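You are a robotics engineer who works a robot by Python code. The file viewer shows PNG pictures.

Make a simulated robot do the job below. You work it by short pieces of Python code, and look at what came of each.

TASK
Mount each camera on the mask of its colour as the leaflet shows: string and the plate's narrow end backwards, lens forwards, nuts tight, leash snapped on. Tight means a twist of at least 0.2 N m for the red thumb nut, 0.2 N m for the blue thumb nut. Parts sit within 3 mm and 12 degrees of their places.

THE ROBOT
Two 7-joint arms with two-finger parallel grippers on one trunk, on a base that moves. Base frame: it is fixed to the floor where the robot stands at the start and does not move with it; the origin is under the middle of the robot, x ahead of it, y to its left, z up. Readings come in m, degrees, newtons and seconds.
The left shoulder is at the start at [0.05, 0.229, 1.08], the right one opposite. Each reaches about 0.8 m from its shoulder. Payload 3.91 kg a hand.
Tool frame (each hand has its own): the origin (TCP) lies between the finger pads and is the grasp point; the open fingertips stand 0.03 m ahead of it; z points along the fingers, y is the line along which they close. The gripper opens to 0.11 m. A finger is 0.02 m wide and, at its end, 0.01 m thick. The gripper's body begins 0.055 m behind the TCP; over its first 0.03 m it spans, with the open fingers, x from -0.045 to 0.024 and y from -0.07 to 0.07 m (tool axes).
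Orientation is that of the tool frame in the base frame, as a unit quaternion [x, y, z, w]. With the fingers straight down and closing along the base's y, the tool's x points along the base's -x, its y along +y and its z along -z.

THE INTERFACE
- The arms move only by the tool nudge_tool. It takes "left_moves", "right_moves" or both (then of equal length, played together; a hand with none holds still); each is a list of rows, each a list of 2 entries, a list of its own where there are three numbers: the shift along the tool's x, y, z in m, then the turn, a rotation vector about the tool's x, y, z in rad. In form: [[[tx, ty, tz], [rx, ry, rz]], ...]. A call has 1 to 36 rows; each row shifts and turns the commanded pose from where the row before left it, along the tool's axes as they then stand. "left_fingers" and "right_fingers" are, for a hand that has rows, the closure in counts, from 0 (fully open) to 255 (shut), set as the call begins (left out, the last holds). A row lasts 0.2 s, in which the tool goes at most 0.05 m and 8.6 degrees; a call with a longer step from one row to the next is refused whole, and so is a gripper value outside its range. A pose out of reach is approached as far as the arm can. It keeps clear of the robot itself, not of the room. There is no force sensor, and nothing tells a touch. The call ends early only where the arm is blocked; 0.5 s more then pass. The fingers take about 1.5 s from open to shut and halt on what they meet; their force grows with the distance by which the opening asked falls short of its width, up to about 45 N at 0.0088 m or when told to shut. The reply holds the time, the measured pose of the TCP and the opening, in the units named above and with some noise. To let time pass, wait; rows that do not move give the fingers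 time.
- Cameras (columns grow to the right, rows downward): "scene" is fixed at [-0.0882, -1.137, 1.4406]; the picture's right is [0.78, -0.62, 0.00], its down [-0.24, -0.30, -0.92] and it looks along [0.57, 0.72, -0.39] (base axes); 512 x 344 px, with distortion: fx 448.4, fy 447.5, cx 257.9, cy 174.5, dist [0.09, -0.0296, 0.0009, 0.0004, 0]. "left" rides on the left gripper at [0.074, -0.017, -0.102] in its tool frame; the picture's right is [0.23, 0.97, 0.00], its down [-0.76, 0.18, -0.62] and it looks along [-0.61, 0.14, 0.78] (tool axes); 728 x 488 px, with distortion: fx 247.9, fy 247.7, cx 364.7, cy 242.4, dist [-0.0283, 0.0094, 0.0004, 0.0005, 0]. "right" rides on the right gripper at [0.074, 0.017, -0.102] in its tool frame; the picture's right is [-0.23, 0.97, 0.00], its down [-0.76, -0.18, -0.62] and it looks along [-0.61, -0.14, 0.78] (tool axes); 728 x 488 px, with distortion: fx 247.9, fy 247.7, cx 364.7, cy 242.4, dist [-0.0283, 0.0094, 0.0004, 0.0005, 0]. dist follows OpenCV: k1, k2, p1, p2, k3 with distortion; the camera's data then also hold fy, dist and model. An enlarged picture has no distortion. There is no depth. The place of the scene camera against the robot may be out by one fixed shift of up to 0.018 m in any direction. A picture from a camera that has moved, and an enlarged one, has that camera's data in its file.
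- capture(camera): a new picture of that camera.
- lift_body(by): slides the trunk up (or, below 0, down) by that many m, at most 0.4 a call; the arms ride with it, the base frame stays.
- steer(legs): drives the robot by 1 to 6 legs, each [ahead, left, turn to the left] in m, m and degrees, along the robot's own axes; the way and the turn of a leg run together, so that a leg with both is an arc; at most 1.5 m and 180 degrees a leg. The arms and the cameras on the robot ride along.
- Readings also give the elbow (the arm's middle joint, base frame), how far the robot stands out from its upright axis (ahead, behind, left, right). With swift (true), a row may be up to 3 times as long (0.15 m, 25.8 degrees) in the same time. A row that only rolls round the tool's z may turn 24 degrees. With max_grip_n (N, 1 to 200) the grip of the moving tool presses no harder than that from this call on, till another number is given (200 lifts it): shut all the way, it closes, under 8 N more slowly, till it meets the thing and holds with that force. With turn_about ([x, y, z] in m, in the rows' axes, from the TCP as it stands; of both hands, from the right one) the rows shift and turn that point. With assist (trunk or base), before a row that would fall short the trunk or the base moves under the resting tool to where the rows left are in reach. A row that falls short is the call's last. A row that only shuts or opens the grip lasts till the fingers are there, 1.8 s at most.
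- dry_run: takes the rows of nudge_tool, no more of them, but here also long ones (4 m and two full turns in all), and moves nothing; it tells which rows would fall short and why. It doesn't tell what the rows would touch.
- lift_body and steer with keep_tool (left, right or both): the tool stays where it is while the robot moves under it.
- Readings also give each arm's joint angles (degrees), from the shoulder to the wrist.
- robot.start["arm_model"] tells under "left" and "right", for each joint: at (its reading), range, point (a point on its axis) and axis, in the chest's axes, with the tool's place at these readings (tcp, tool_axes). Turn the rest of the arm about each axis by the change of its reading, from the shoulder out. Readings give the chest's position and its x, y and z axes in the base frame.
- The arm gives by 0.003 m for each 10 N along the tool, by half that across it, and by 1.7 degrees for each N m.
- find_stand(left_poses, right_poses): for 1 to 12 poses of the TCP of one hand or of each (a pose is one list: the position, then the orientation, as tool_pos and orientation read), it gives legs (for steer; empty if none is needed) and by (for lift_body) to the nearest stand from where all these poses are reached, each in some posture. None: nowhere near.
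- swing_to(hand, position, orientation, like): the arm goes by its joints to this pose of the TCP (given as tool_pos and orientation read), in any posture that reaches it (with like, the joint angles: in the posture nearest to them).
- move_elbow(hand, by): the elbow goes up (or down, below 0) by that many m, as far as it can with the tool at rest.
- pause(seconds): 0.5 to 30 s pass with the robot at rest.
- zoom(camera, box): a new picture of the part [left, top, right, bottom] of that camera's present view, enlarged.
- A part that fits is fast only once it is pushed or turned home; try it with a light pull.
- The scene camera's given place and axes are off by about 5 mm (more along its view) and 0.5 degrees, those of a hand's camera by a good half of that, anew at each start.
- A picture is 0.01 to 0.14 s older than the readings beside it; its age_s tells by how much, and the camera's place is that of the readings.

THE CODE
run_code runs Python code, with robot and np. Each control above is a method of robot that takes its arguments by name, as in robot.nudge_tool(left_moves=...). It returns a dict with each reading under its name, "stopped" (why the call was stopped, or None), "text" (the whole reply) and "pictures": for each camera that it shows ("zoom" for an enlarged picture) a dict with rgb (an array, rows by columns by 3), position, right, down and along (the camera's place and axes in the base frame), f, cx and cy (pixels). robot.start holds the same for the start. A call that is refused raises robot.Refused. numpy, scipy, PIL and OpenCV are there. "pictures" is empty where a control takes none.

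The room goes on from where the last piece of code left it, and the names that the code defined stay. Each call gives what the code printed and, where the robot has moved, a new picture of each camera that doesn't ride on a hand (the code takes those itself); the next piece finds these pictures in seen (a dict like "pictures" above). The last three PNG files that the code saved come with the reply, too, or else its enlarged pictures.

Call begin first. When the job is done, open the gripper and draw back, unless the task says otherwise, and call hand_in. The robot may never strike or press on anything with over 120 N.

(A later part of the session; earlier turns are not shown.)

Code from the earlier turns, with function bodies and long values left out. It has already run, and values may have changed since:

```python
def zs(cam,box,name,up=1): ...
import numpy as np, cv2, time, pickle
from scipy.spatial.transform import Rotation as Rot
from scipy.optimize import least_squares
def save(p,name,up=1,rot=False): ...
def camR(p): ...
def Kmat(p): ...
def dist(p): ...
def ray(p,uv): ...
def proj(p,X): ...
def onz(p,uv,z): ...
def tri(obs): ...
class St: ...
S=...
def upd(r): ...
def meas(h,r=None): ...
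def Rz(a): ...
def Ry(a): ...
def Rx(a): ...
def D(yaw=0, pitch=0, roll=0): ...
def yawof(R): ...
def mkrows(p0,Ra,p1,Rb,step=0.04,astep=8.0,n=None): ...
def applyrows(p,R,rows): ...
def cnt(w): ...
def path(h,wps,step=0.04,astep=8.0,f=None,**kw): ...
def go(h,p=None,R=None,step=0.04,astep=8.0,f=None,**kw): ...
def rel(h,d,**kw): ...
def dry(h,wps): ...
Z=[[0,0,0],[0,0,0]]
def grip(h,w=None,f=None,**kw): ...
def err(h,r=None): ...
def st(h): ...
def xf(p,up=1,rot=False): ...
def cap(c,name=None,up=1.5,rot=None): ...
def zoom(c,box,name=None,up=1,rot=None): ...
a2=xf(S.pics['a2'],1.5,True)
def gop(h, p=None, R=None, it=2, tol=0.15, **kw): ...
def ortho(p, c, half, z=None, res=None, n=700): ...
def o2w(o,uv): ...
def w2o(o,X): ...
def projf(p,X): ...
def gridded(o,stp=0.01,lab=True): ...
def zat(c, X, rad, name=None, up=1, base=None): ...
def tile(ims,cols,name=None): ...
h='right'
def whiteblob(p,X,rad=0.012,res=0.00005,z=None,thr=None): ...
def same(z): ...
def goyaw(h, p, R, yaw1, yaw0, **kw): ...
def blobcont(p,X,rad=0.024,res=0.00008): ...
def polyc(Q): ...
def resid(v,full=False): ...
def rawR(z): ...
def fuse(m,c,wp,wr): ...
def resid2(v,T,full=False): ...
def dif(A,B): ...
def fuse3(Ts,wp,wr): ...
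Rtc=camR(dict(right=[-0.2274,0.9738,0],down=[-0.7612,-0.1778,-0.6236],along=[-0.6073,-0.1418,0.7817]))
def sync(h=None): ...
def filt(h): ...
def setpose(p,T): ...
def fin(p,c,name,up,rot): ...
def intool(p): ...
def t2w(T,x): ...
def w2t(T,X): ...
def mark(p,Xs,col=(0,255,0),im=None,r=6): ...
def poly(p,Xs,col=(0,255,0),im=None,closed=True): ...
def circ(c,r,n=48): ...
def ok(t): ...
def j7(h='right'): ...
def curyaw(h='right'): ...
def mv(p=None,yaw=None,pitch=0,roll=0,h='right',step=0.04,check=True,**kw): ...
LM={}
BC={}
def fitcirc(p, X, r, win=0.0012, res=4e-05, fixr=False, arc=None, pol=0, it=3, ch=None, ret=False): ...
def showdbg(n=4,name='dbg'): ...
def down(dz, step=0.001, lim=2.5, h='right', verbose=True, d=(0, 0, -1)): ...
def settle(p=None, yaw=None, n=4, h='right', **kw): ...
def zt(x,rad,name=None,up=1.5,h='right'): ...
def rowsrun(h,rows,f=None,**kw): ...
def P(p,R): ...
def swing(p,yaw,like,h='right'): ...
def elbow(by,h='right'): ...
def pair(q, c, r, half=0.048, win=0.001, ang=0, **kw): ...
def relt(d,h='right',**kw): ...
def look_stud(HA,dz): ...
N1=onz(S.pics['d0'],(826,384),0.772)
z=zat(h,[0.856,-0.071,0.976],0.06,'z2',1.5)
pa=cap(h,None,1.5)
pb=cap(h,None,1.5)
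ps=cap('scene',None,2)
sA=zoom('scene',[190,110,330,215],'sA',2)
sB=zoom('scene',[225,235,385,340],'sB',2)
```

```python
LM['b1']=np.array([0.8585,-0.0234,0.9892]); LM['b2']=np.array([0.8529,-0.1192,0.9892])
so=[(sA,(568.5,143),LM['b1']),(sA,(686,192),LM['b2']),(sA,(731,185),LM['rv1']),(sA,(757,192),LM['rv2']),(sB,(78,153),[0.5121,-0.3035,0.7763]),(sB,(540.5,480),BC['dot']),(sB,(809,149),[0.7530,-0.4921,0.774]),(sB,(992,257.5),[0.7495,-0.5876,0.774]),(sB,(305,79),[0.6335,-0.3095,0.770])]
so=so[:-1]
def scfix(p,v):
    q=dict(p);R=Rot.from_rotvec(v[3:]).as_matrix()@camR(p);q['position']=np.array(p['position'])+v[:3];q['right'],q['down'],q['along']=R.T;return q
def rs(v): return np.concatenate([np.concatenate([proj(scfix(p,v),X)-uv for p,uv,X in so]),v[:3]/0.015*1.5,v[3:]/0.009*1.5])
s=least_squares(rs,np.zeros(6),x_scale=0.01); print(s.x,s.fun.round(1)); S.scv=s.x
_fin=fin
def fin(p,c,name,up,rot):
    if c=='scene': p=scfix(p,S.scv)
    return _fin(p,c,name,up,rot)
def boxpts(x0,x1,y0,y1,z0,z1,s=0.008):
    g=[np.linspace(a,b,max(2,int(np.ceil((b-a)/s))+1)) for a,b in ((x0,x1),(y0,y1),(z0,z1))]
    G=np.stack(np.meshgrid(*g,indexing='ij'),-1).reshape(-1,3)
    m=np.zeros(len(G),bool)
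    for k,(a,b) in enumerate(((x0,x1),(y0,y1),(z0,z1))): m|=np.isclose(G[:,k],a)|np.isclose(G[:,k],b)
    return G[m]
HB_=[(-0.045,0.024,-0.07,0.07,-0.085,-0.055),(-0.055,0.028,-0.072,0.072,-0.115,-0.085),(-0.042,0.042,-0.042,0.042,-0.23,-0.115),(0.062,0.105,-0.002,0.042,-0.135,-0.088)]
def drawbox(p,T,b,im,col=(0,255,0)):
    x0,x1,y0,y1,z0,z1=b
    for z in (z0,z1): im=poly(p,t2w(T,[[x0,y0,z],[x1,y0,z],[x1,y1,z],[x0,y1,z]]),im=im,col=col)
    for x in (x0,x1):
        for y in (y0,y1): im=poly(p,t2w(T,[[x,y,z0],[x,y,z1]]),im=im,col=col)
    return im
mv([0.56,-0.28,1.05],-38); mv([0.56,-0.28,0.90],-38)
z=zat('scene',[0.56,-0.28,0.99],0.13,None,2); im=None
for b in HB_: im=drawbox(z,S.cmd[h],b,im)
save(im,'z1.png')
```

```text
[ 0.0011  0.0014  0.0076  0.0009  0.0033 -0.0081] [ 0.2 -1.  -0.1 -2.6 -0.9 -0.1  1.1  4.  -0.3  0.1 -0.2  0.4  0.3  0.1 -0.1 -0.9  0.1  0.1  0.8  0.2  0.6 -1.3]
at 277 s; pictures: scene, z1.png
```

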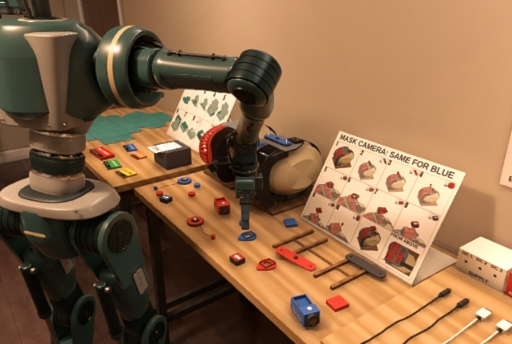

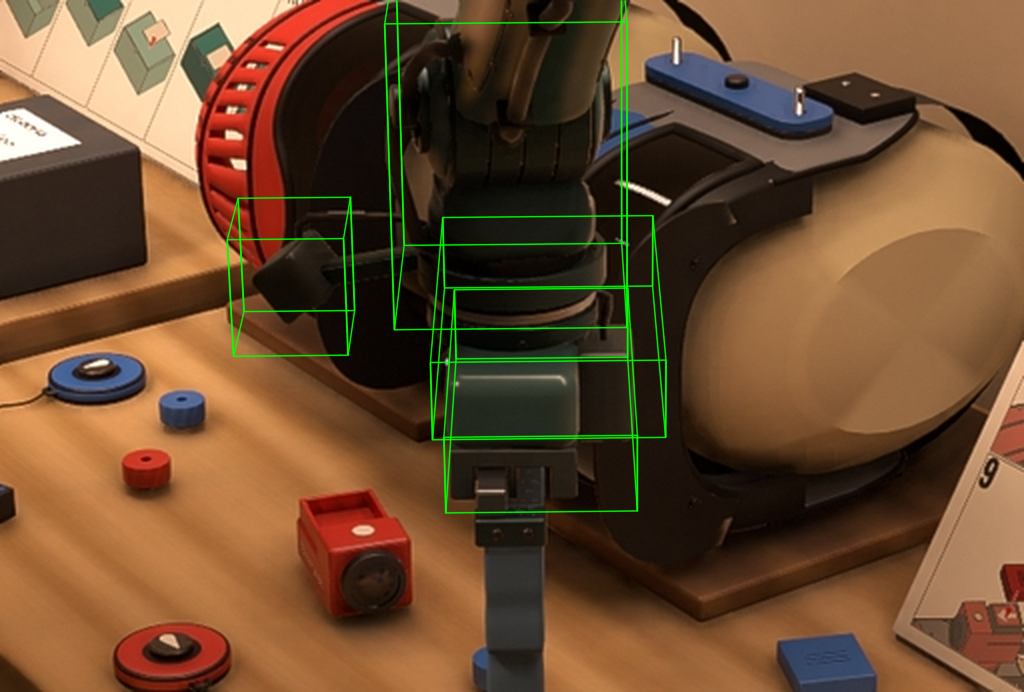

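```python
lib7=r'''
HBOX=[(-0.025,0.026,-0.071,0.071,-0.11,-0.055),(-0.046,-0.024,-0.025,0.025,-0.115,-0.055),(0.06,0.10,-0.002,0.04,-0.13,-0.088),(0.03,0.07,0.0,0.03,-0.125,-0.105)]
HP=np.vstack([boxpts(*b) for b in HBOX]+[circ([0,0,z],0.043,24) for z in np.arange(-0.24,-0.105,0.012)])
def sdbox(X,b):
    lo=np.array(b[0::2]);hi=np.array(b[1::2]);q=np.maximum(lo-X,X-hi)
    return np.linalg.norm(np.maximum(q,0),axis=1)+np.minimum(q.max(1),0)
def sdmask(X,xf,y0,y1,rx=0.075):
    # side profile: rounded box; top 0.968
    r=rx;q=np.stack([xf+r-X[:,0],np.abs(X[:,2]-0.866)-(0.102-r)],1)
    d=np.linalg.norm(np.maximum(q,0),axis=1)+np.minimum(q.max(1),0)-r
    dy=np.maximum(y0-X[:,1],X[:,1]-y1)
    return np.where((d>0)&(dy>0),np.hypot(d,dy),np.maximum(d,dy))
def sdleaf(X):
    a=np.array([0.8084,-0.2409,0.76]);b=np.array([0.7759,-0.6616,0.76]);c=np.array([0.919,-0.6615,1.0247])
    n=np.cross(b-a,c-a);n/=np.linalg.norm(n);n*=-np.sign(n[0])
    d=(X-a)@n;dy=np.maximum(-0.68-X[:,1],X[:,1]+0.24);return np.maximum(np.maximum(d,dy),X[:,2]-1.035)
S.extra={}
def clear(p,R,w=None):
    w=S.last['right_width'] if w is None else w
    Fp=np.vstack([boxpts(-0.01,0.01,s*(w/2) if s>0 else -(w/2+t),w/2+t if s>0 else -w/2,z0,z1,0.01) for s in (1,-1) for t,z0,z1 in ((0.01,0.018,0.03),(0.018,-0.055,0.018))])
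    B=t2w((p,R),HP);Fw=t2w((p,R),Fp);Fm=Fw[Fw[:,2]<0.9655];A=np.vstack([B,Fw]);Am=np.vstack([B,Fm])
    o=dict(blue=sdmask(Am,0.722,-0.165,0.06).min(),bvisor=sdmask(Am,0.696,-0.18,-0.145,0.05).min(),red=sdmask(Am,0.736,0.085,0.31).min(),rvisor=sdmask(Am,0.710,0.073,0.098,0.05).min(),
      leaf=sdleaf(A).min(),wall=(1.03-A[:,0]).min(),table=(B[:,2]-0.80).min(),lbox=sdbox(A,(0.64,0.80,0.345,0.6,0.7,0.85)).min(),ltab=sdbox(A,(0.38,1.1,0.315,1.5,0.7,0.785)).min(),rtab=sdbox(A,(0.40,1.1,-2,-0.665,0.7,0.81)).min(),
      lleaf=sdbox(A,(0.80,1.1,0.34,0.9,0.7,1.05)).min())
    for k,b in S.extra.items(): o[k]=sdbox(B,b).min()
    k=min(o,key=o.get);return o[k],k
def pathclear(h,wps):
    p,R=S.cmd[h];best=(9,'')
    for w in wps:
        p1=p if w[0] is None else np.array(w[0],float);R1=R if w[1] is None else w[1]
        pp,RR=p,R
        for row in mkrows(p,R,p1,R1,0.01,5):
            pp,RR=applyrows(pp,RR,[row]);best=min(best,clear(pp,RR))
        p,R=p1,R1
    return best
S.minclear=0.005
def path(h,wps,step=0.04,astep=8.0,f=None,**kw):
    if h=='right':
        c=pathclear(h,wps)
        if c[0]<S.minclear: raise RuntimeError('clearance %.4f to %s'%c)
    p,R=S.cmd[h];rows=[]
    for w in wps:
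        p1=p if w[0] is None else np.array(w[0],float);R1=R if w[1] is None else w[1]
        rows+=mkrows(p,R,p1,R1,w[2] if len(w)>2 else step,astep);p,R=p1,R1
    r=rowsrun(h,rows,f,**kw)
    if S.free and np.linalg.norm(err(h)[0])>5: raise RuntimeError('off the command by %s'%err(h)[0])
    return r
'''
open('/workdir/lib7.py','w').write(lib7); exec(lib7)
for p,y in [([0.6445,-0.1567,0.84],-90),([0.6477,-0.1371,0.8408],-85.6),([0.6445,-0.1567,0.79],0),([0.6846,0.176,0.79],0),([0.67,0.255,0.79],0),([0.7517,-0.54,0.798],-92),([0.7256,-0.35,0.798],-90),([0.755,-0.23,0.79],-25),([0.856,-0.07,0.998],-93)]:
    print(p,y,clear(np.array(p),D(y),0.04))
n0,n1=S.pics['n0'],S.pics['n1']
print(tri([(n0,(541,358)),(n1,(557.5,265.5))]))
```

```text
[0.6445, -0.1567, 0.84] -90 (np.float64(-0.01484285714285713), 'bvisor')
[0.6477, -0.1371, 0.8408] -85.6 (np.float64(-0.012184495697224906), 'bvisor')
[0.6445, -0.1567, 0.79] 0 (np.float64(0.005499999999999991), 'bvisor')
[0.6846, 0.176, 0.79] 0 (np.float64(0.005399999999999919), 'red')
[0.67, 0.255, 0.79] 0 (np.float64(0.01899999999999996), 'lbox')
[0.7517, -0.54, 0.798] -92 (np.float64(0.005181011508846958), 'leaf')
[0.7256, -0.35, 0.798] -90 (np.float64(0.04073331517514103), 'leaf')
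[0.755, -0.23, 0.79] -25 (np.float64(-0.016813833746206597), 'bvisor')
[0.856, -0.07, 0.998] -93 (np.float64(0.08499999999999995), 'blue')
(array([ 0.6418, -0.1571,  0.7832]), array([0.0024, 0.0024]))
at 277 s; pictures: none, as the robot has not moved
```

```python
grip(h,0.07)
settle([0.585,-0.157,0.83],0); st(h); n1=zat(h,N1,0.02,'n1',1.5)
mv([0.60,-0.20,0.83],25); n2=zat(h,N1,0.02,'n2',1.5)
zat('scene',[0.6445,-0.157,0.77],0.03,'z1',2)
```

```text
right p [ 0.5858 -0.1573  0.83  ] yaw -0.1 w 0.0699 err mm [ 0.8 -0.3  0. ] deg [ 0.11 -0.   -0.11] q [67.6, 73.3, -122.2, 119.7, -130.0, 50.0, -86.5]
at 284 s; pictures: scene, n1.png, n2.png, z1.png
```

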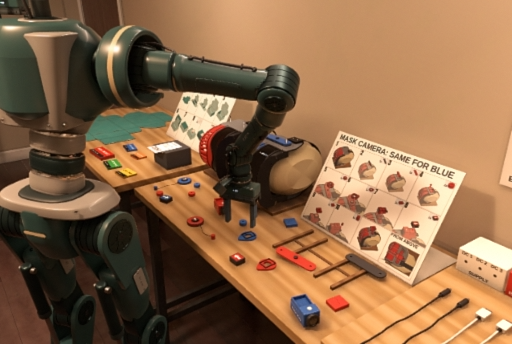

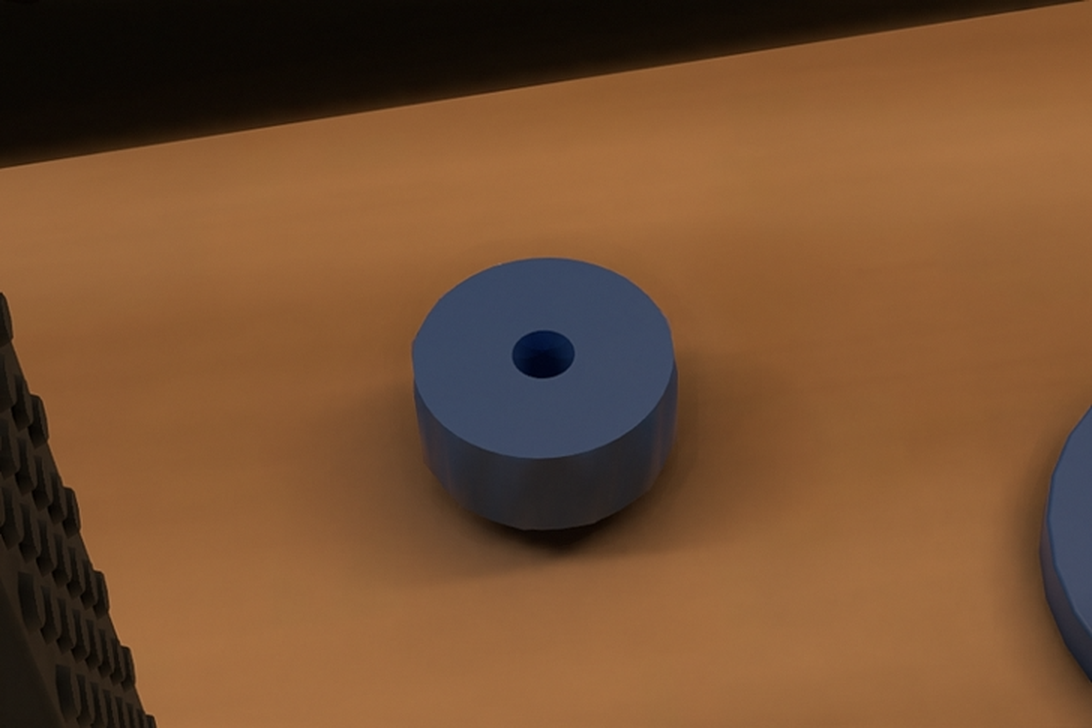

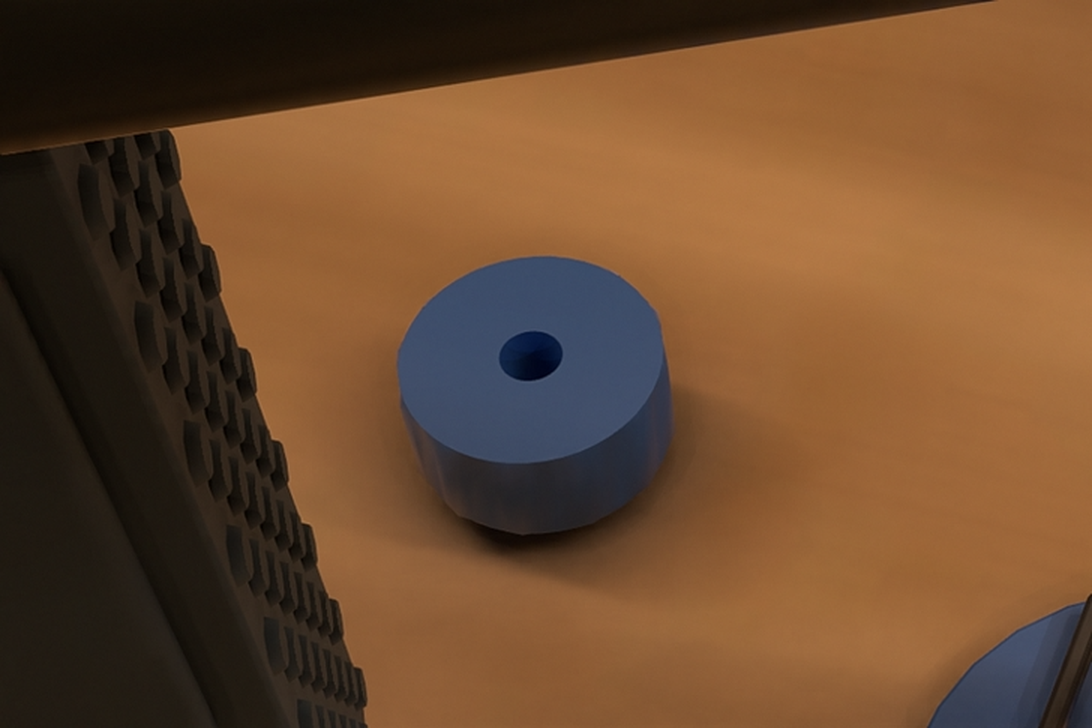

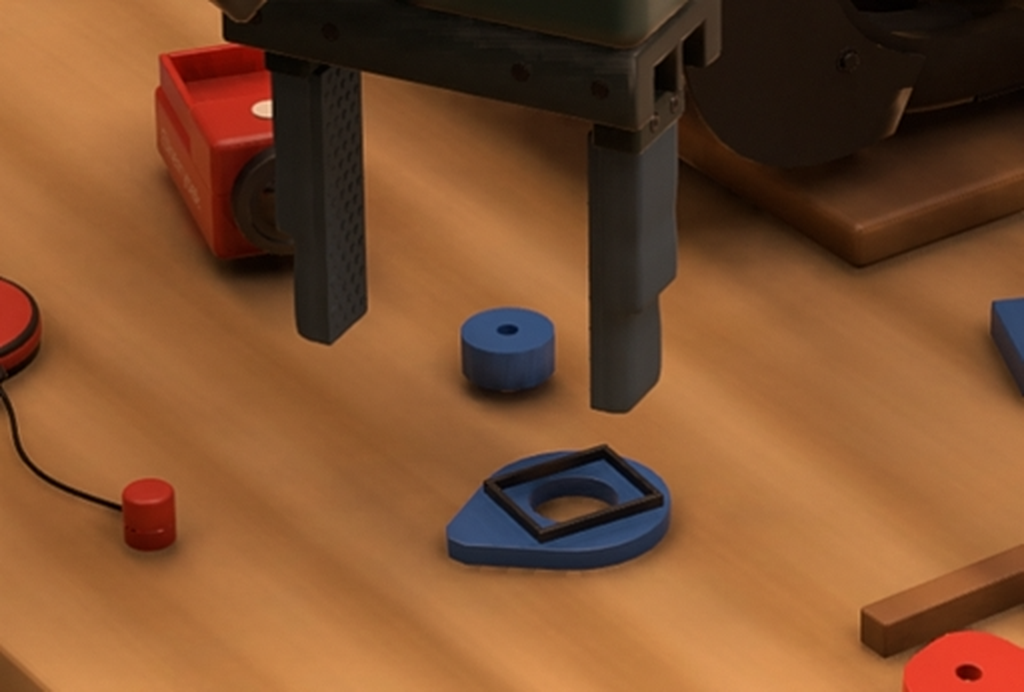

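```python
X,e=tri([(n0,(541,358)),(n1,(543.5,354)),(n2,(531,356)),(S.pics['z1'],(508,329))]); print(X,e*1000)
for p in (n0,n1,n2):
    print(fitcirc(p,X,0.0027,win=0.001), fitcirc(p,X,0.012,win=0.0015))
z=S.pics['z1']; im=None
for dz,r in ((0,0.012),(-0.012,0.012),(0.76-X[2],0.008)): im=poly(z,circ(X+[0,0,dz],r),im=im)
save(im[230:460,380:640],'z1.png',3)
im=None
for dz,r in ((0,0.012),(-0.012,0.012),(0.76-X[2],0.008)): im=poly(n1,circ(X+[0,0,dz],r),im=im)
save(im,'z2.png')
```

```text
[ 0.6433 -0.1563  0.7749] [0.1816 0.211  0.5069 0.5   ]
(array([ 0.6435, -0.1561,  0.7749]), np.float64(0.0028853630387414564), np.float64(1.0)) (array([ 0.6435, -0.1561,  0.7749]), np.float64(0.01199985520516601), np.float64(0.9))
(array([ 0.6431, -0.1564,  0.7749]), np.float64(0.0028779726916653326), np.float64(1.0)) (array([ 0.6431, -0.1564,  0.7749]), np.float64(0.012003809006680808), np.float64(0.9333333333333333))
(array([ 0.6427, -0.1561,  0.7749]), np.float64(0.0028686388487785606), np.float64(1.0)) (array([ 0.6427, -0.1562,  0.7749]), np.float64(0.011975267860004989), np.float64(0.9333333333333333))
at 284 s; pictures: z1.png, z2.png
```

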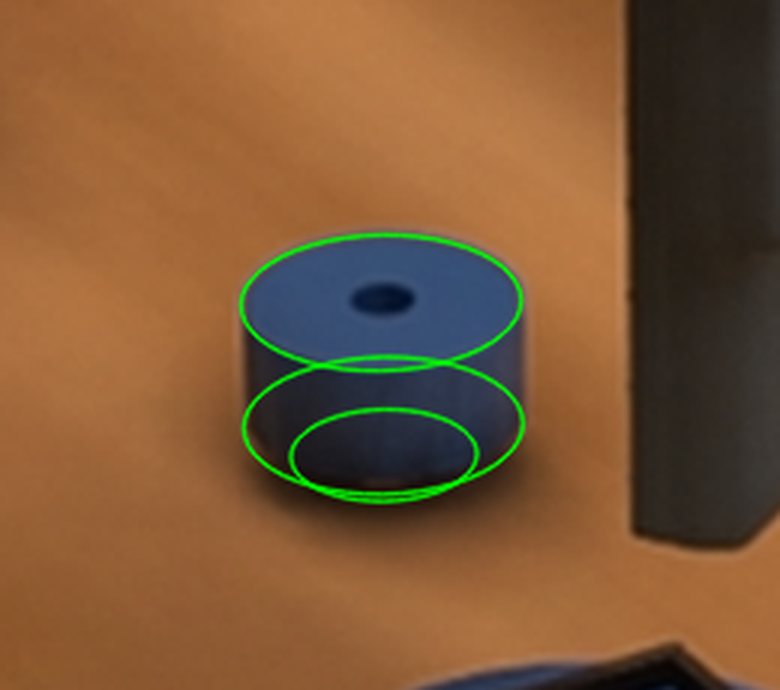

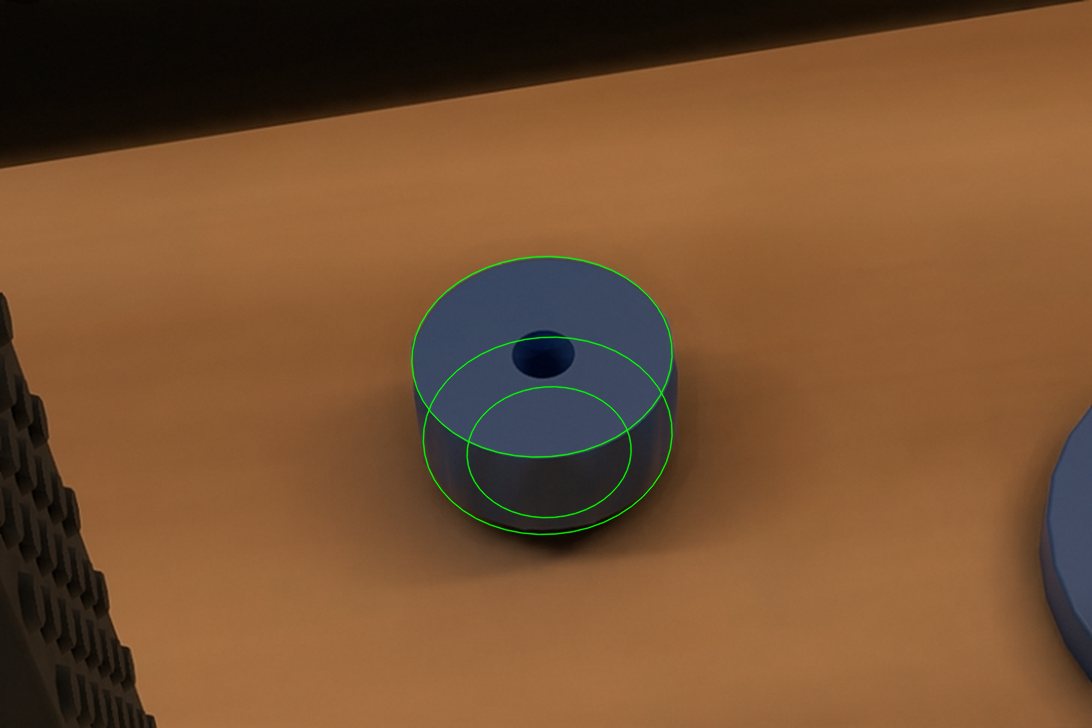

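```python
def nutpos(z,X,r=0.012):
    # top centre of a nut from its rim's apparent size
    a=fitcirc(z,X,r,win=0.002); o=z['position']; s=r/a[1]; Xs=o+(a[0]-o)*s
    print('nut',(a[0]*1000).round(2),'by size',(Xs*1000).round(2),'q %.2f'%a[2]); return a[0],Xs
N1=np.array([0.6432,-0.1562,0.775])
mv([0.60,-0.157,0.85],0); grip(h,0.036); settle([N1[0],N1[1],0.825],0); st(h)
z=zat(h,N1,0.02); A,_=nutpos(z,N1)
mv([(A[0]+N1[0])/2,(A[1]+N1[1])/2,0.81],0); st(h); down(0.016,step=0.002,lim=2)
print(grip(h,0.0,max_grip_n=20)); rowsrun(h,[Z,Z]); st(h)
rel(h,[-0.005,0,0.03],step=0.01); S.free=True; st(h)
z=zt([0,0,0.02],0.025,'z1'); q=intool(z); NT=nutpos(q,[0,0,0.019]); showdbg(1)
```

```text
right p [ 0.6431 -0.1563  0.8254] yaw 0.1 w 0.036 err mm [-0.1 -0.1  0.4] deg [0.11 0.11 0.11] q [68.6, 71.0, -117.8, 109.1, -118.1, 48.7, -99.4]
nut [ 642.92 -156.33  775.  ] by size [ 642.87 -156.32  775.11] q 0.92
right p [ 0.644  -0.156   0.8108] yaw -0.0 w 0.036 err mm [0.78 0.22 0.67] deg [-0.   0.1  0. ] q [66.7, 69.3, -118.1, 106.7, -118.9, 46.7, -98.7]
z:lag 808.1:-0.0 806.1:-0.1 804.1:-0.5 802.1:0.5 800.1:0.6 798.1:0.8 796.1:0.2 794.1:-0.0 | err [ 0.7  0.7 -0. ] [0.   0.1  0.11]
0.0242
right p [ 0.6443 -0.1559  0.7941] yaw 0.1 w 0.0242 err mm [ 1.08  0.32 -0.03] deg [0.11 0.1  0.11] q [64.6, 67.2, -118.2, 103.8, -119.5, 44.6, -98.3]
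right p [ 0.6386 -0.1576  0.8237] yaw 0.1 w 0.0242 err mm [ 0.38 -1.38 -0.43] deg [0.11 0.1  0.11] q [67.3, 71.3, -117.0, 109.9, -119.2, 48.9, -98.6]
nut [ 1.03  0.1  19.  ] by size [ 0.97  0.09 19.11] q 0.77
at 298 s; pictures: scene, z1.png, dbg.png
```

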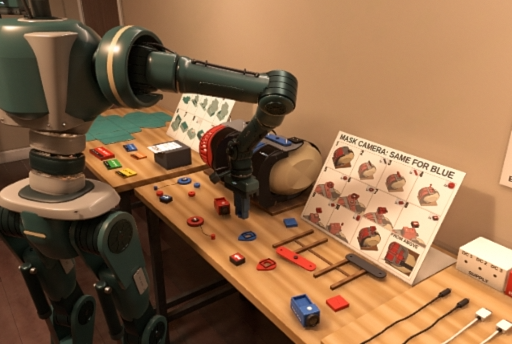

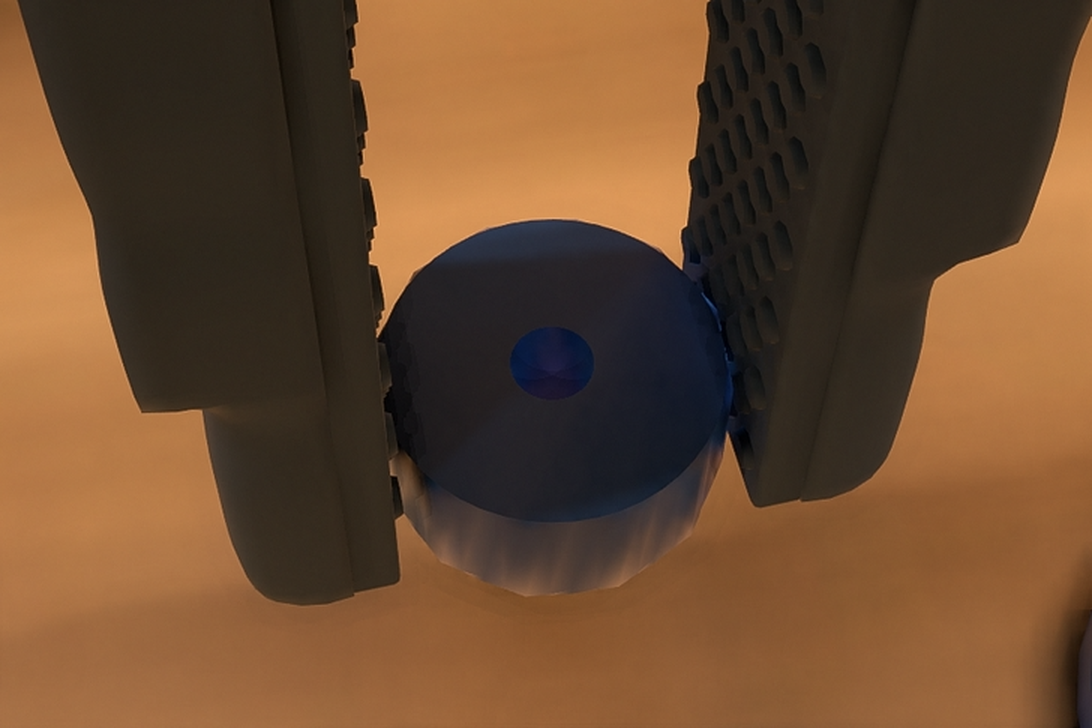

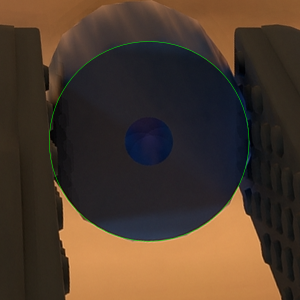

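```python
NT=np.array([0.001,0.0001,0.0191])
mv([0.62,-0.157,0.85]); mv([0.62,-0.157,1.08]); 
def hover_for(X,xt,yaw): return np.array(X)-D(yaw)@np.array(xt)
mv([0.84,-0.11,1.08],20)
settle(hover_for(LM['b2'],[0.022,0,0.038],20),20,n=6); st(h)
def studlook(X,name=None):
    z=zat(h,X,0.02,name,1.5); q=intool(z); x=w2t(z['T'],X)
    s=fitcirc(q,x,0.0015,win=0.0015); s=fitcirc(q,s[0],0.0015,win=0.0005)
    print('stud in tool',(s[0]*1000).round(2),'r %.2f q %.2f'%(s[1]*1000,s[2]),'world',t2w(z['T'],s[0]),'by cmd',t2w(S.cmd[h],s[0])); return t2w(S.cmd[h],s[0])
W=[studlook(LM['b2'],'z1')]
for d in ([0.002,0,0],[-0.002,0.002,0],[0,-0.002,0]):
    rel(h,d); W.append(studlook(LM['b2']))
showdbg(4); print(np.mean(W,0),np.std(W,0))
```

```text
right p [ 0.8733 -0.1121  1.0271] yaw 19.9 w 0.0242 err mm [-0.27 -0.42 -0.1 ] deg [ 0.09  0.13 -0.08] q [83.4, 57.3, -90.5, 69.5, -91.1, 83.2, -157.6]
stud in tool [21.6   0.47 38.21] r 2.05 q 0.74 world [ 0.8529 -0.1189  0.9892] by cmd [ 0.8531 -0.1186  0.989 ]
stud in tool [23.6   1.48 37.61] r 1.48 q 0.98 world [ 0.8525 -0.1188  0.9892] by cmd [ 0.8528 -0.1184  0.9895]
stud in tool [22.79 -1.91 38.15] r 1.48 q 0.99 world [ 0.853  -0.1192  0.9892] by cmd [ 0.8527 -0.1194  0.989 ]
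stud in tool [21.84  0.37 37.3 ] r 1.47 q 1.00 world [ 0.8531 -0.119   0.9892] by cmd [ 0.8529 -0.1189  0.9897]
[ 0.8529 -0.1188  0.9893] [0.0002 0.0003 0.0003]
at 308 s; pictures: scene, z1.png, dbg.png
```

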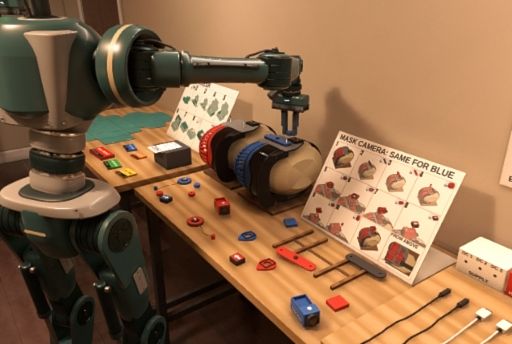

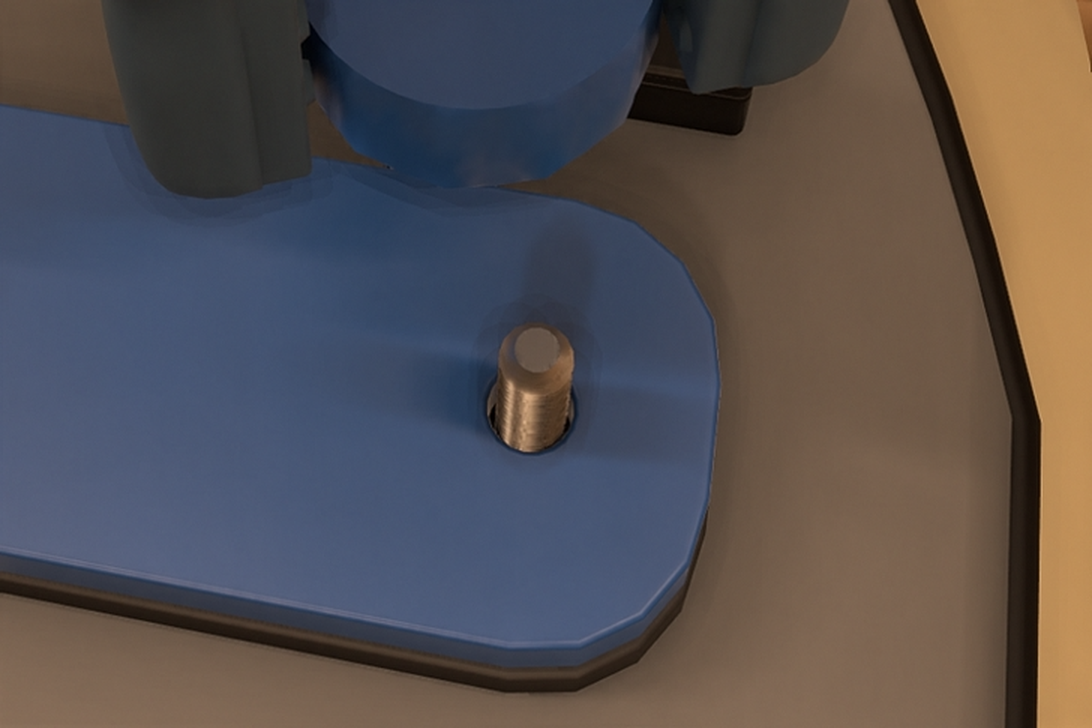

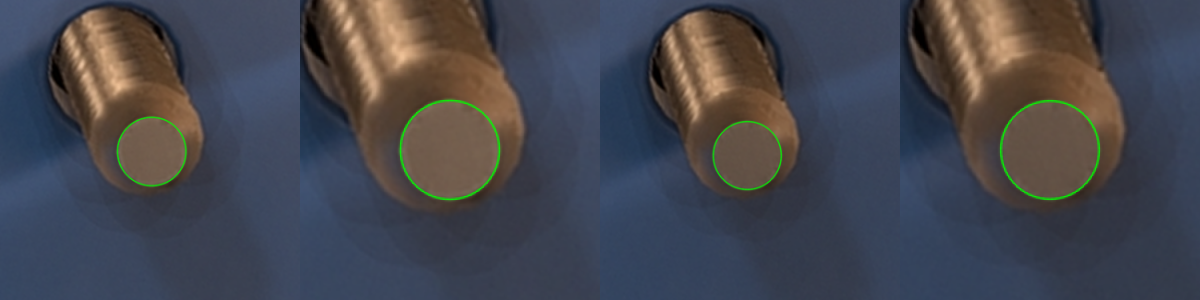

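```python
SB2=np.array([0.8528,-0.1190,0.9892]); S.free=False
mv(hover_for(SB2,[NT[0],NT[1],0.0365],20),20,step=0.01)
lag=down(0.018,step=0.001,lim=2.0)
z=zt([0,0,0.025],0.025,'z1'); q=intool(z); nutpos(q,NT)
zat('scene',SB2,0.03,'z2',2)
```

```text
z:lag 1024.7:0.3 1023.7:-0.6 1022.7:0.7 1021.7:-0.9 1020.7:0.1 1019.7:-0.0 1018.7:-0.0 1017.7:0.1 1016.7:1.0 1015.7:1.3 1014.7:-0.7 1013.7:0.2 1012.7:1.2 1011.7:2.2 | err [ 0.1 -1.   2.2] [ 0.21  0.15 -0.08]
nut [ 1.05  0.08 19.1 ] by size [ 0.96  0.06 19.24] q 0.79
at 316 s; pictures: scene, z1.png, z2.png
```

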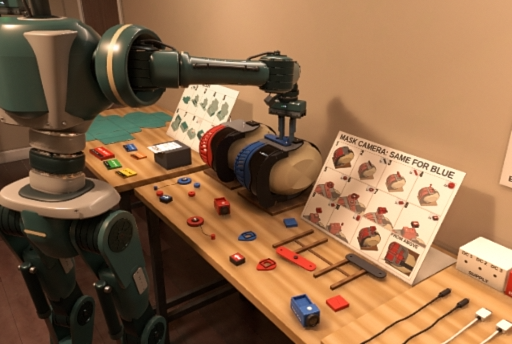

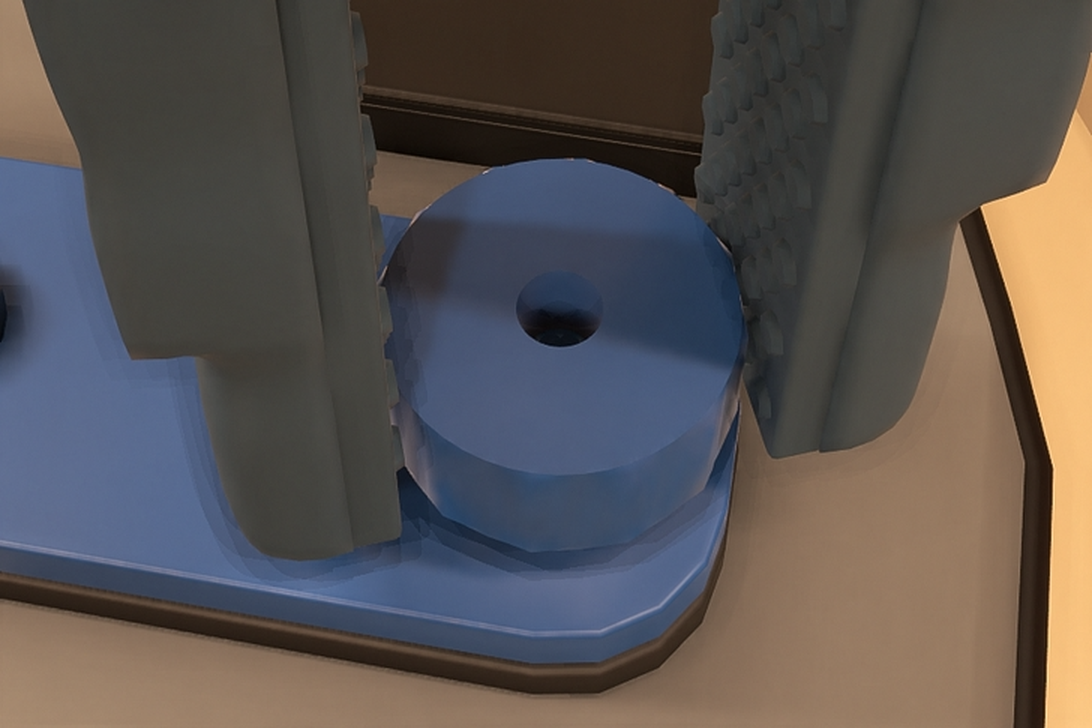

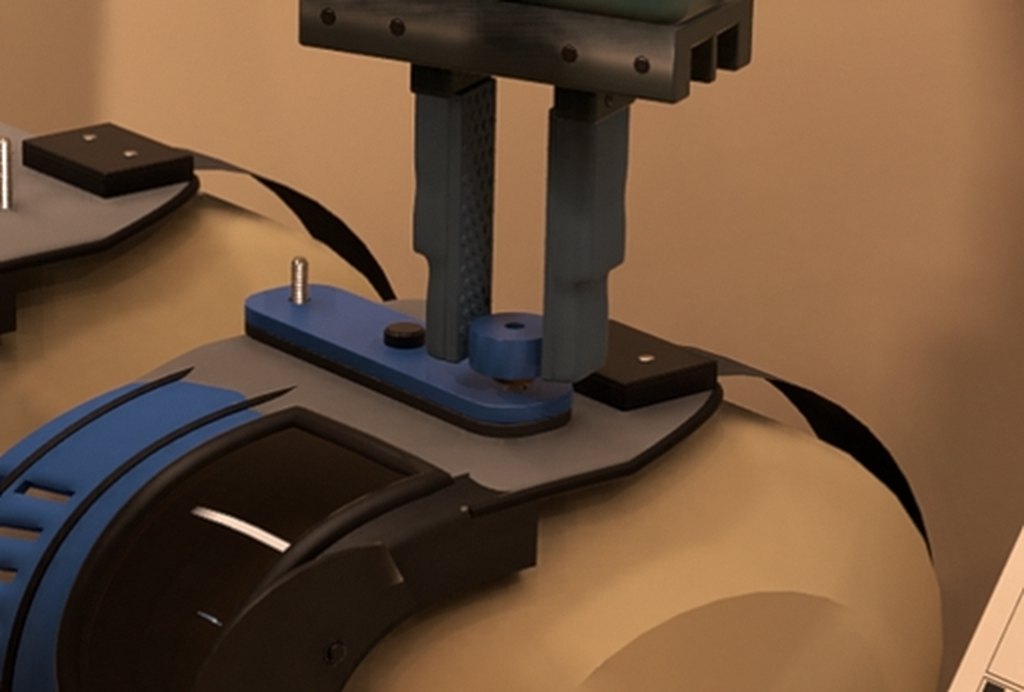

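```python
def yawpic():
    p=robot.capture(camera=h)['pictures'][h]; return camR(p)@Rtc.T
def lagyaw():
    R=yawpic(); R2=meas(h)[1]; Rc=S.cmd[h][1]
    return 0.5*(np.degrees(Rot.from_matrix(R@Rc.T).as_rotvec())[2]+np.degrees(Rot.from_matrix(R2@Rc.T).as_rotvec())[2])
def turn(deg,ax,dz=0.0,astep=8.0,f=None,**kw):
    # turn clockwise (seen from above) by deg about the tool point ax, sinking dz
    n=int(np.ceil(abs(deg)/astep)); p,R=S.cmd[h]; ax=np.array([ax[0],ax[1],0]); c=p+R@ax; rows=[]
    for i in range(1,n+1):
        R1=Rz(-deg*i/n)@S.cmd[h][1]; p1=c-R1@ax-[0,0,dz*i/n]
        rows+=mkrows(p,R,p1,R1,n=1); p,R=p1,R1
    S.yaw-=deg
    return rowsrun(h,rows,f,**kw)
rel(h,[0,0,0.0007])
for i in range(10):
    turn(30,NT); e=err(h); lg=lagyaw()
    print('yaw %.0f j7 %.1f z %.1f err'%(S.yaw,j7(),meas(h)[0][2]*1000),e[0].round(1),e[1].round(2),'lag %.2f'%lg,'w',S.last['right_width'])
    if lg>0.9: break
z=zt([0,0,0.025],0.025,'z1'); q=intool(z); nutpos(q,NT)
zat('scene',SB2,0.03,'z2',2)
```

```text
yaw -10 j7 -124.6 z 1013.8 err [ 0.  -0.9  1.4] [-0.01 -0.11  0.13] lag 0.04 w 0.024
yaw -40 j7 -94.5 z 1013.7 err [-0.9  0.5  1.3] [-0.04 -0.11 -0.24] lag -0.21 w 0.024
yaw -70 j7 -64.7 z 1013.6 err [-0.8  0.5  1.2] [-0.07 -0.09  0.11] lag 0.07 w 0.024
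yaw -100 j7 -34.7 z 1013.3 err [0.1 0.3 0.9] [-0.07  0.09  0.02] lag 0.01 w 0.024
yaw -130 j7 -4.6 z 1013.3 err [0.1 0.2 0.9] [-0.15  0.06  0.16] lag 0.15 w 0.024
yaw -160 j7 25.6 z 1012.8 err [-0.1  0.5  0.4] [-0.02  0.11 -0.19] lag -0.14 w 0.024
yaw -190 j7 55.8 z 1012.7 err [-0.1  0.4  0.3] [ 0.11 -0.01 -0.1 ] lag -0.07 w 0.024
yaw -220 j7 85.8 z 1013.4 err [0.4 0.2 1. ] [-0.   -0.   -0.13] lag -0.11 w 0.024
yaw -250 j7 115.7 z 1013.4 err [0.3 0.2 1. ] [-0.   -0.   -0.21] lag -0.10 w 0.024
yaw -280 j7 145.7 z 1013.0 err [ 0.7 -0.5  0.6] [-0.09 -0.07 -0.07] lag -0.09 w 0.024
nut [ 1.02  0.08 19.1 ] by size [ 0.83  0.04 19.42] q 0.83
at 327 s; pictures: scene, z1.png, z2.png
```

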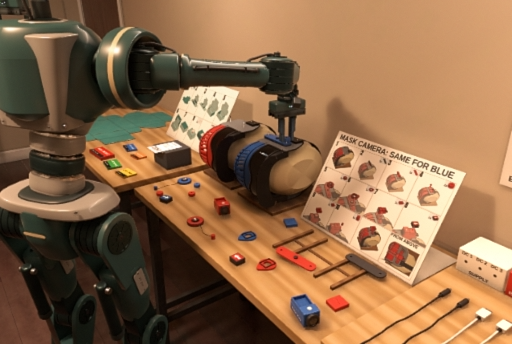

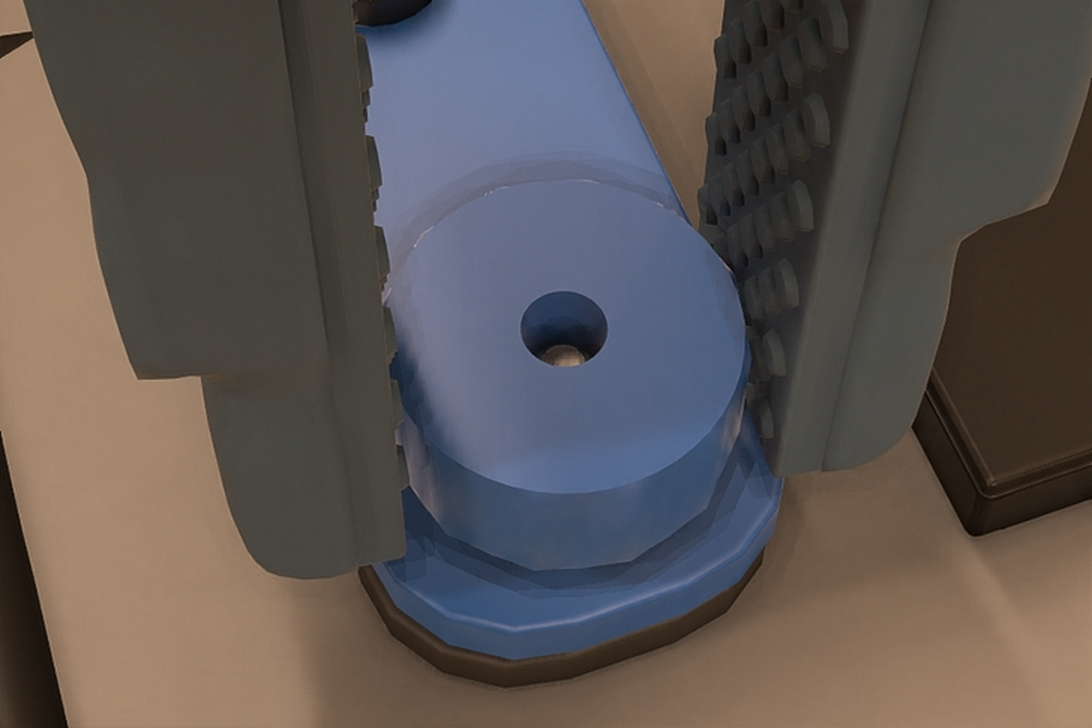

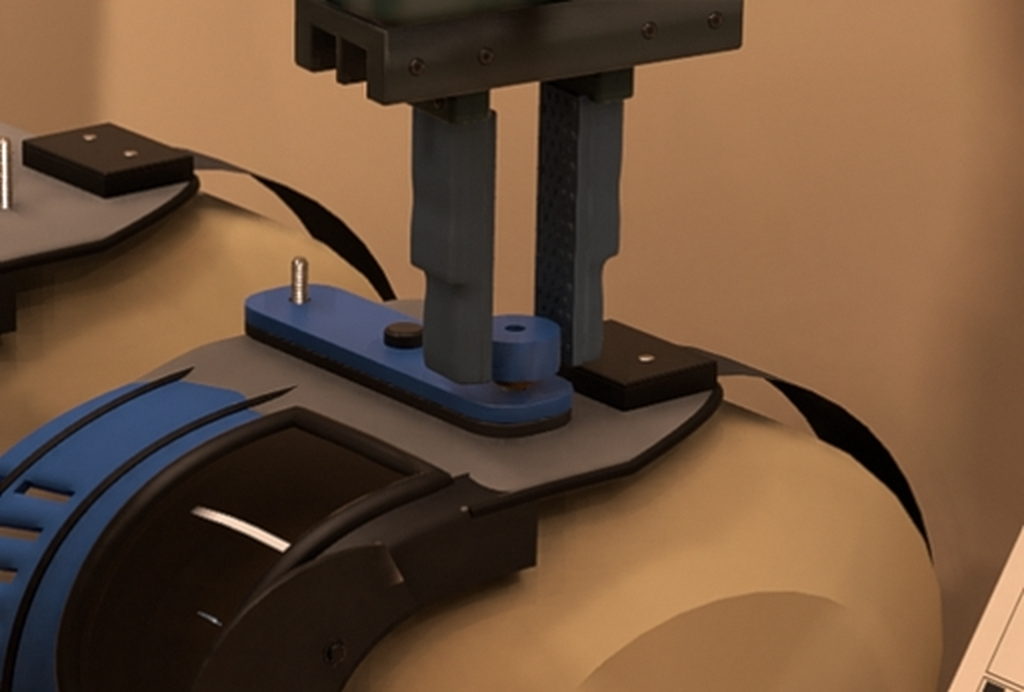

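```python
def regrip(ax,ztop,yaw=20,force=20,wo=0.033):
    grip(h,wo,max_grip_n=force); S.free=False
    y0=curyaw(); n=int(np.ceil(abs(yaw-y0)/22))
    go(h,[ax[0],ax[1],ztop+0.019+0.001],D(y0))
    if n>0: rowsrun(h,[[[0,0,0],[0,0,float(-np.radians(yaw-y0)/n)]]]*n)
    S.yaw=yaw; go(h,[ax[0],ax[1],ztop+0.019],D(yaw))
    w=grip(h,0.0,max_grip_n=force); rowsrun(h,[Z])
    q=intool(zt([0,0,0.025],0.025)); a=fitcirc(q,[0,0,0.019],0.012,win=0.002); o=q['position']; Xs=o+(a[0]-o)*0.012/a[1]
    print('regrip w',w,'nut',(a[0]*1000).round(1),(Xs*1000).round(1),'q %.2f'%a[2],'err',err(h)[0].round(1))
    return a[0]*0.5+Xs*0.5
def stroke(nt,total=300,stp=30,lim=0.7,pitch=0.0008):
    out=[]
    for i in range(int(total/stp)):
        turn(stp,nt,dz=pitch*stp/360); lg=lagyaw(); out.append('%.0f:%.2f(%.1f)'%(S.yaw,lg,err(h)[0][2]))
        if lg>lim: break
    print(' '.join(out),'| z %.1f w %.4f'%(meas(h)[0][2]*1000,S.last['right_width'])); return lg
ztop=1.0131-0.0191
for k in range(2):
    nt=regrip(SB2,ztop); lg=stroke(nt); ztop-=0.00067
    if lg>0.7: break
z=zt([0,0,0.025],0.025,'z1'); zat('scene',SB2,0.03,'z2',2)
```

```text
regrip w 0.0237 nut [ 0.4  0.2 19. ] [-0.2  0.  20. ] q 0.82 err [ 0.2 -0.3 -0.5]
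-10:-0.01(1.0) -40:0.07(0.9) -70:-0.14(0.9) -100:-0.13(1.0) -130:-0.12(0.9) -160:-0.16(0.9) -190:0.01(1.0) -220:-0.08(0.9) -250:-0.20(1.0) -280:-0.09(0.5) | z 1012.8 w 0.0236
regrip w 0.0226 nut [ 0.5  0.2 19. ] [-0.3  0.  20.4] q 0.69 err [ 0.5 -0.3  0.7]
-10:-0.10(0.6) -40:-0.08(0.6) -70:-0.05(0.6) -100:-0.03(0.5) -130:-0.27(0.6) -160:-0.20(0.7) -190:-0.02(0.6) -220:0.26(0.1) -250:0.10(0.2) -280:0.09(0.1) | z 1011.8 w 0.0225
at 362 s; pictures: scene, z1.png, z2.png
```

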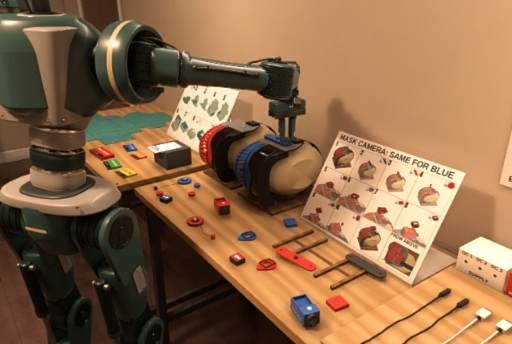

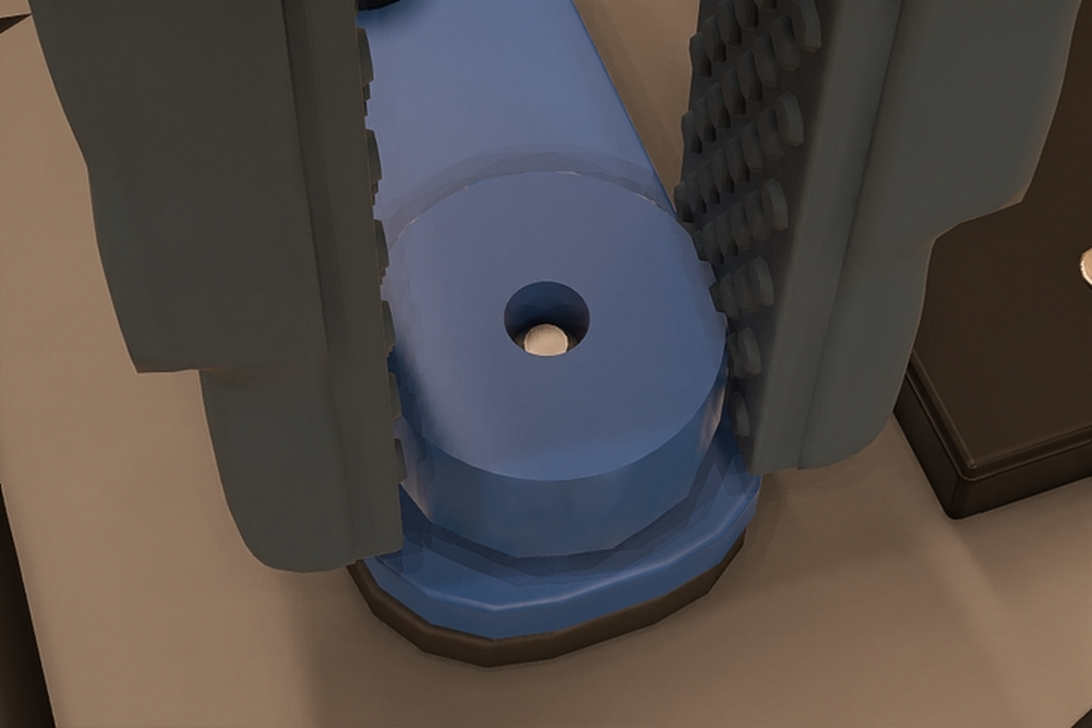

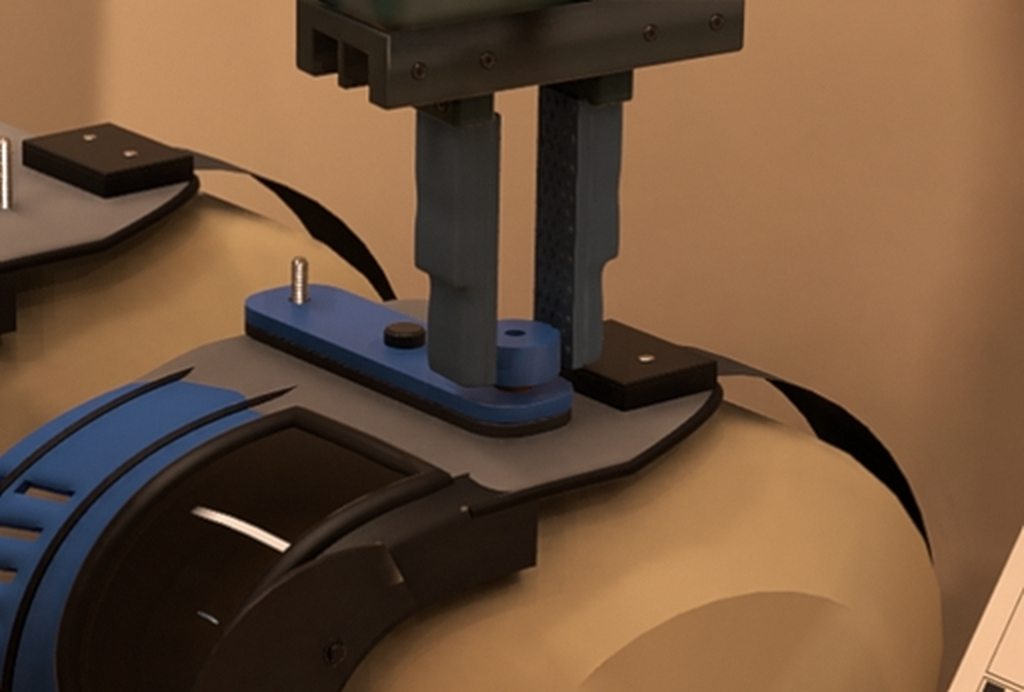

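```python
ztop-=0.0004
nt=regrip(SB2,ztop); za=zt([0,0,0.025],0.02); lg=stroke(nt,stp=20); ztop-=0.00067
zb=zt([0,0,0.025],0.02); tile([za,zb],2,'z1'); zat('scene',SB2,0.03,'z2',2)
```

```text
regrip w 0.0238 nut [ 0.9  0.3 19. ] [-0.1  0.  20.9] q 0.85 err [ 0.3 -1.1  1.1]
0:0.16(1.2) -20:0.07(1.1) -40:-0.10(1.2) -60:0.14(1.1) -80:0.24(1.2) -100:-0.28(1.1) -120:0.04(1.2) -140:-0.01(1.1) -160:-0.20(1.1) -180:-0.09(1.2) -200:-0.25(1.1) -220:0.24(1.2) -240:-0.06(1.7) -260:0.04(1.8) -280:0.07(1.7) | z 1012.3 w 0.0238
at 383 s; pictures: scene, z2.png
```

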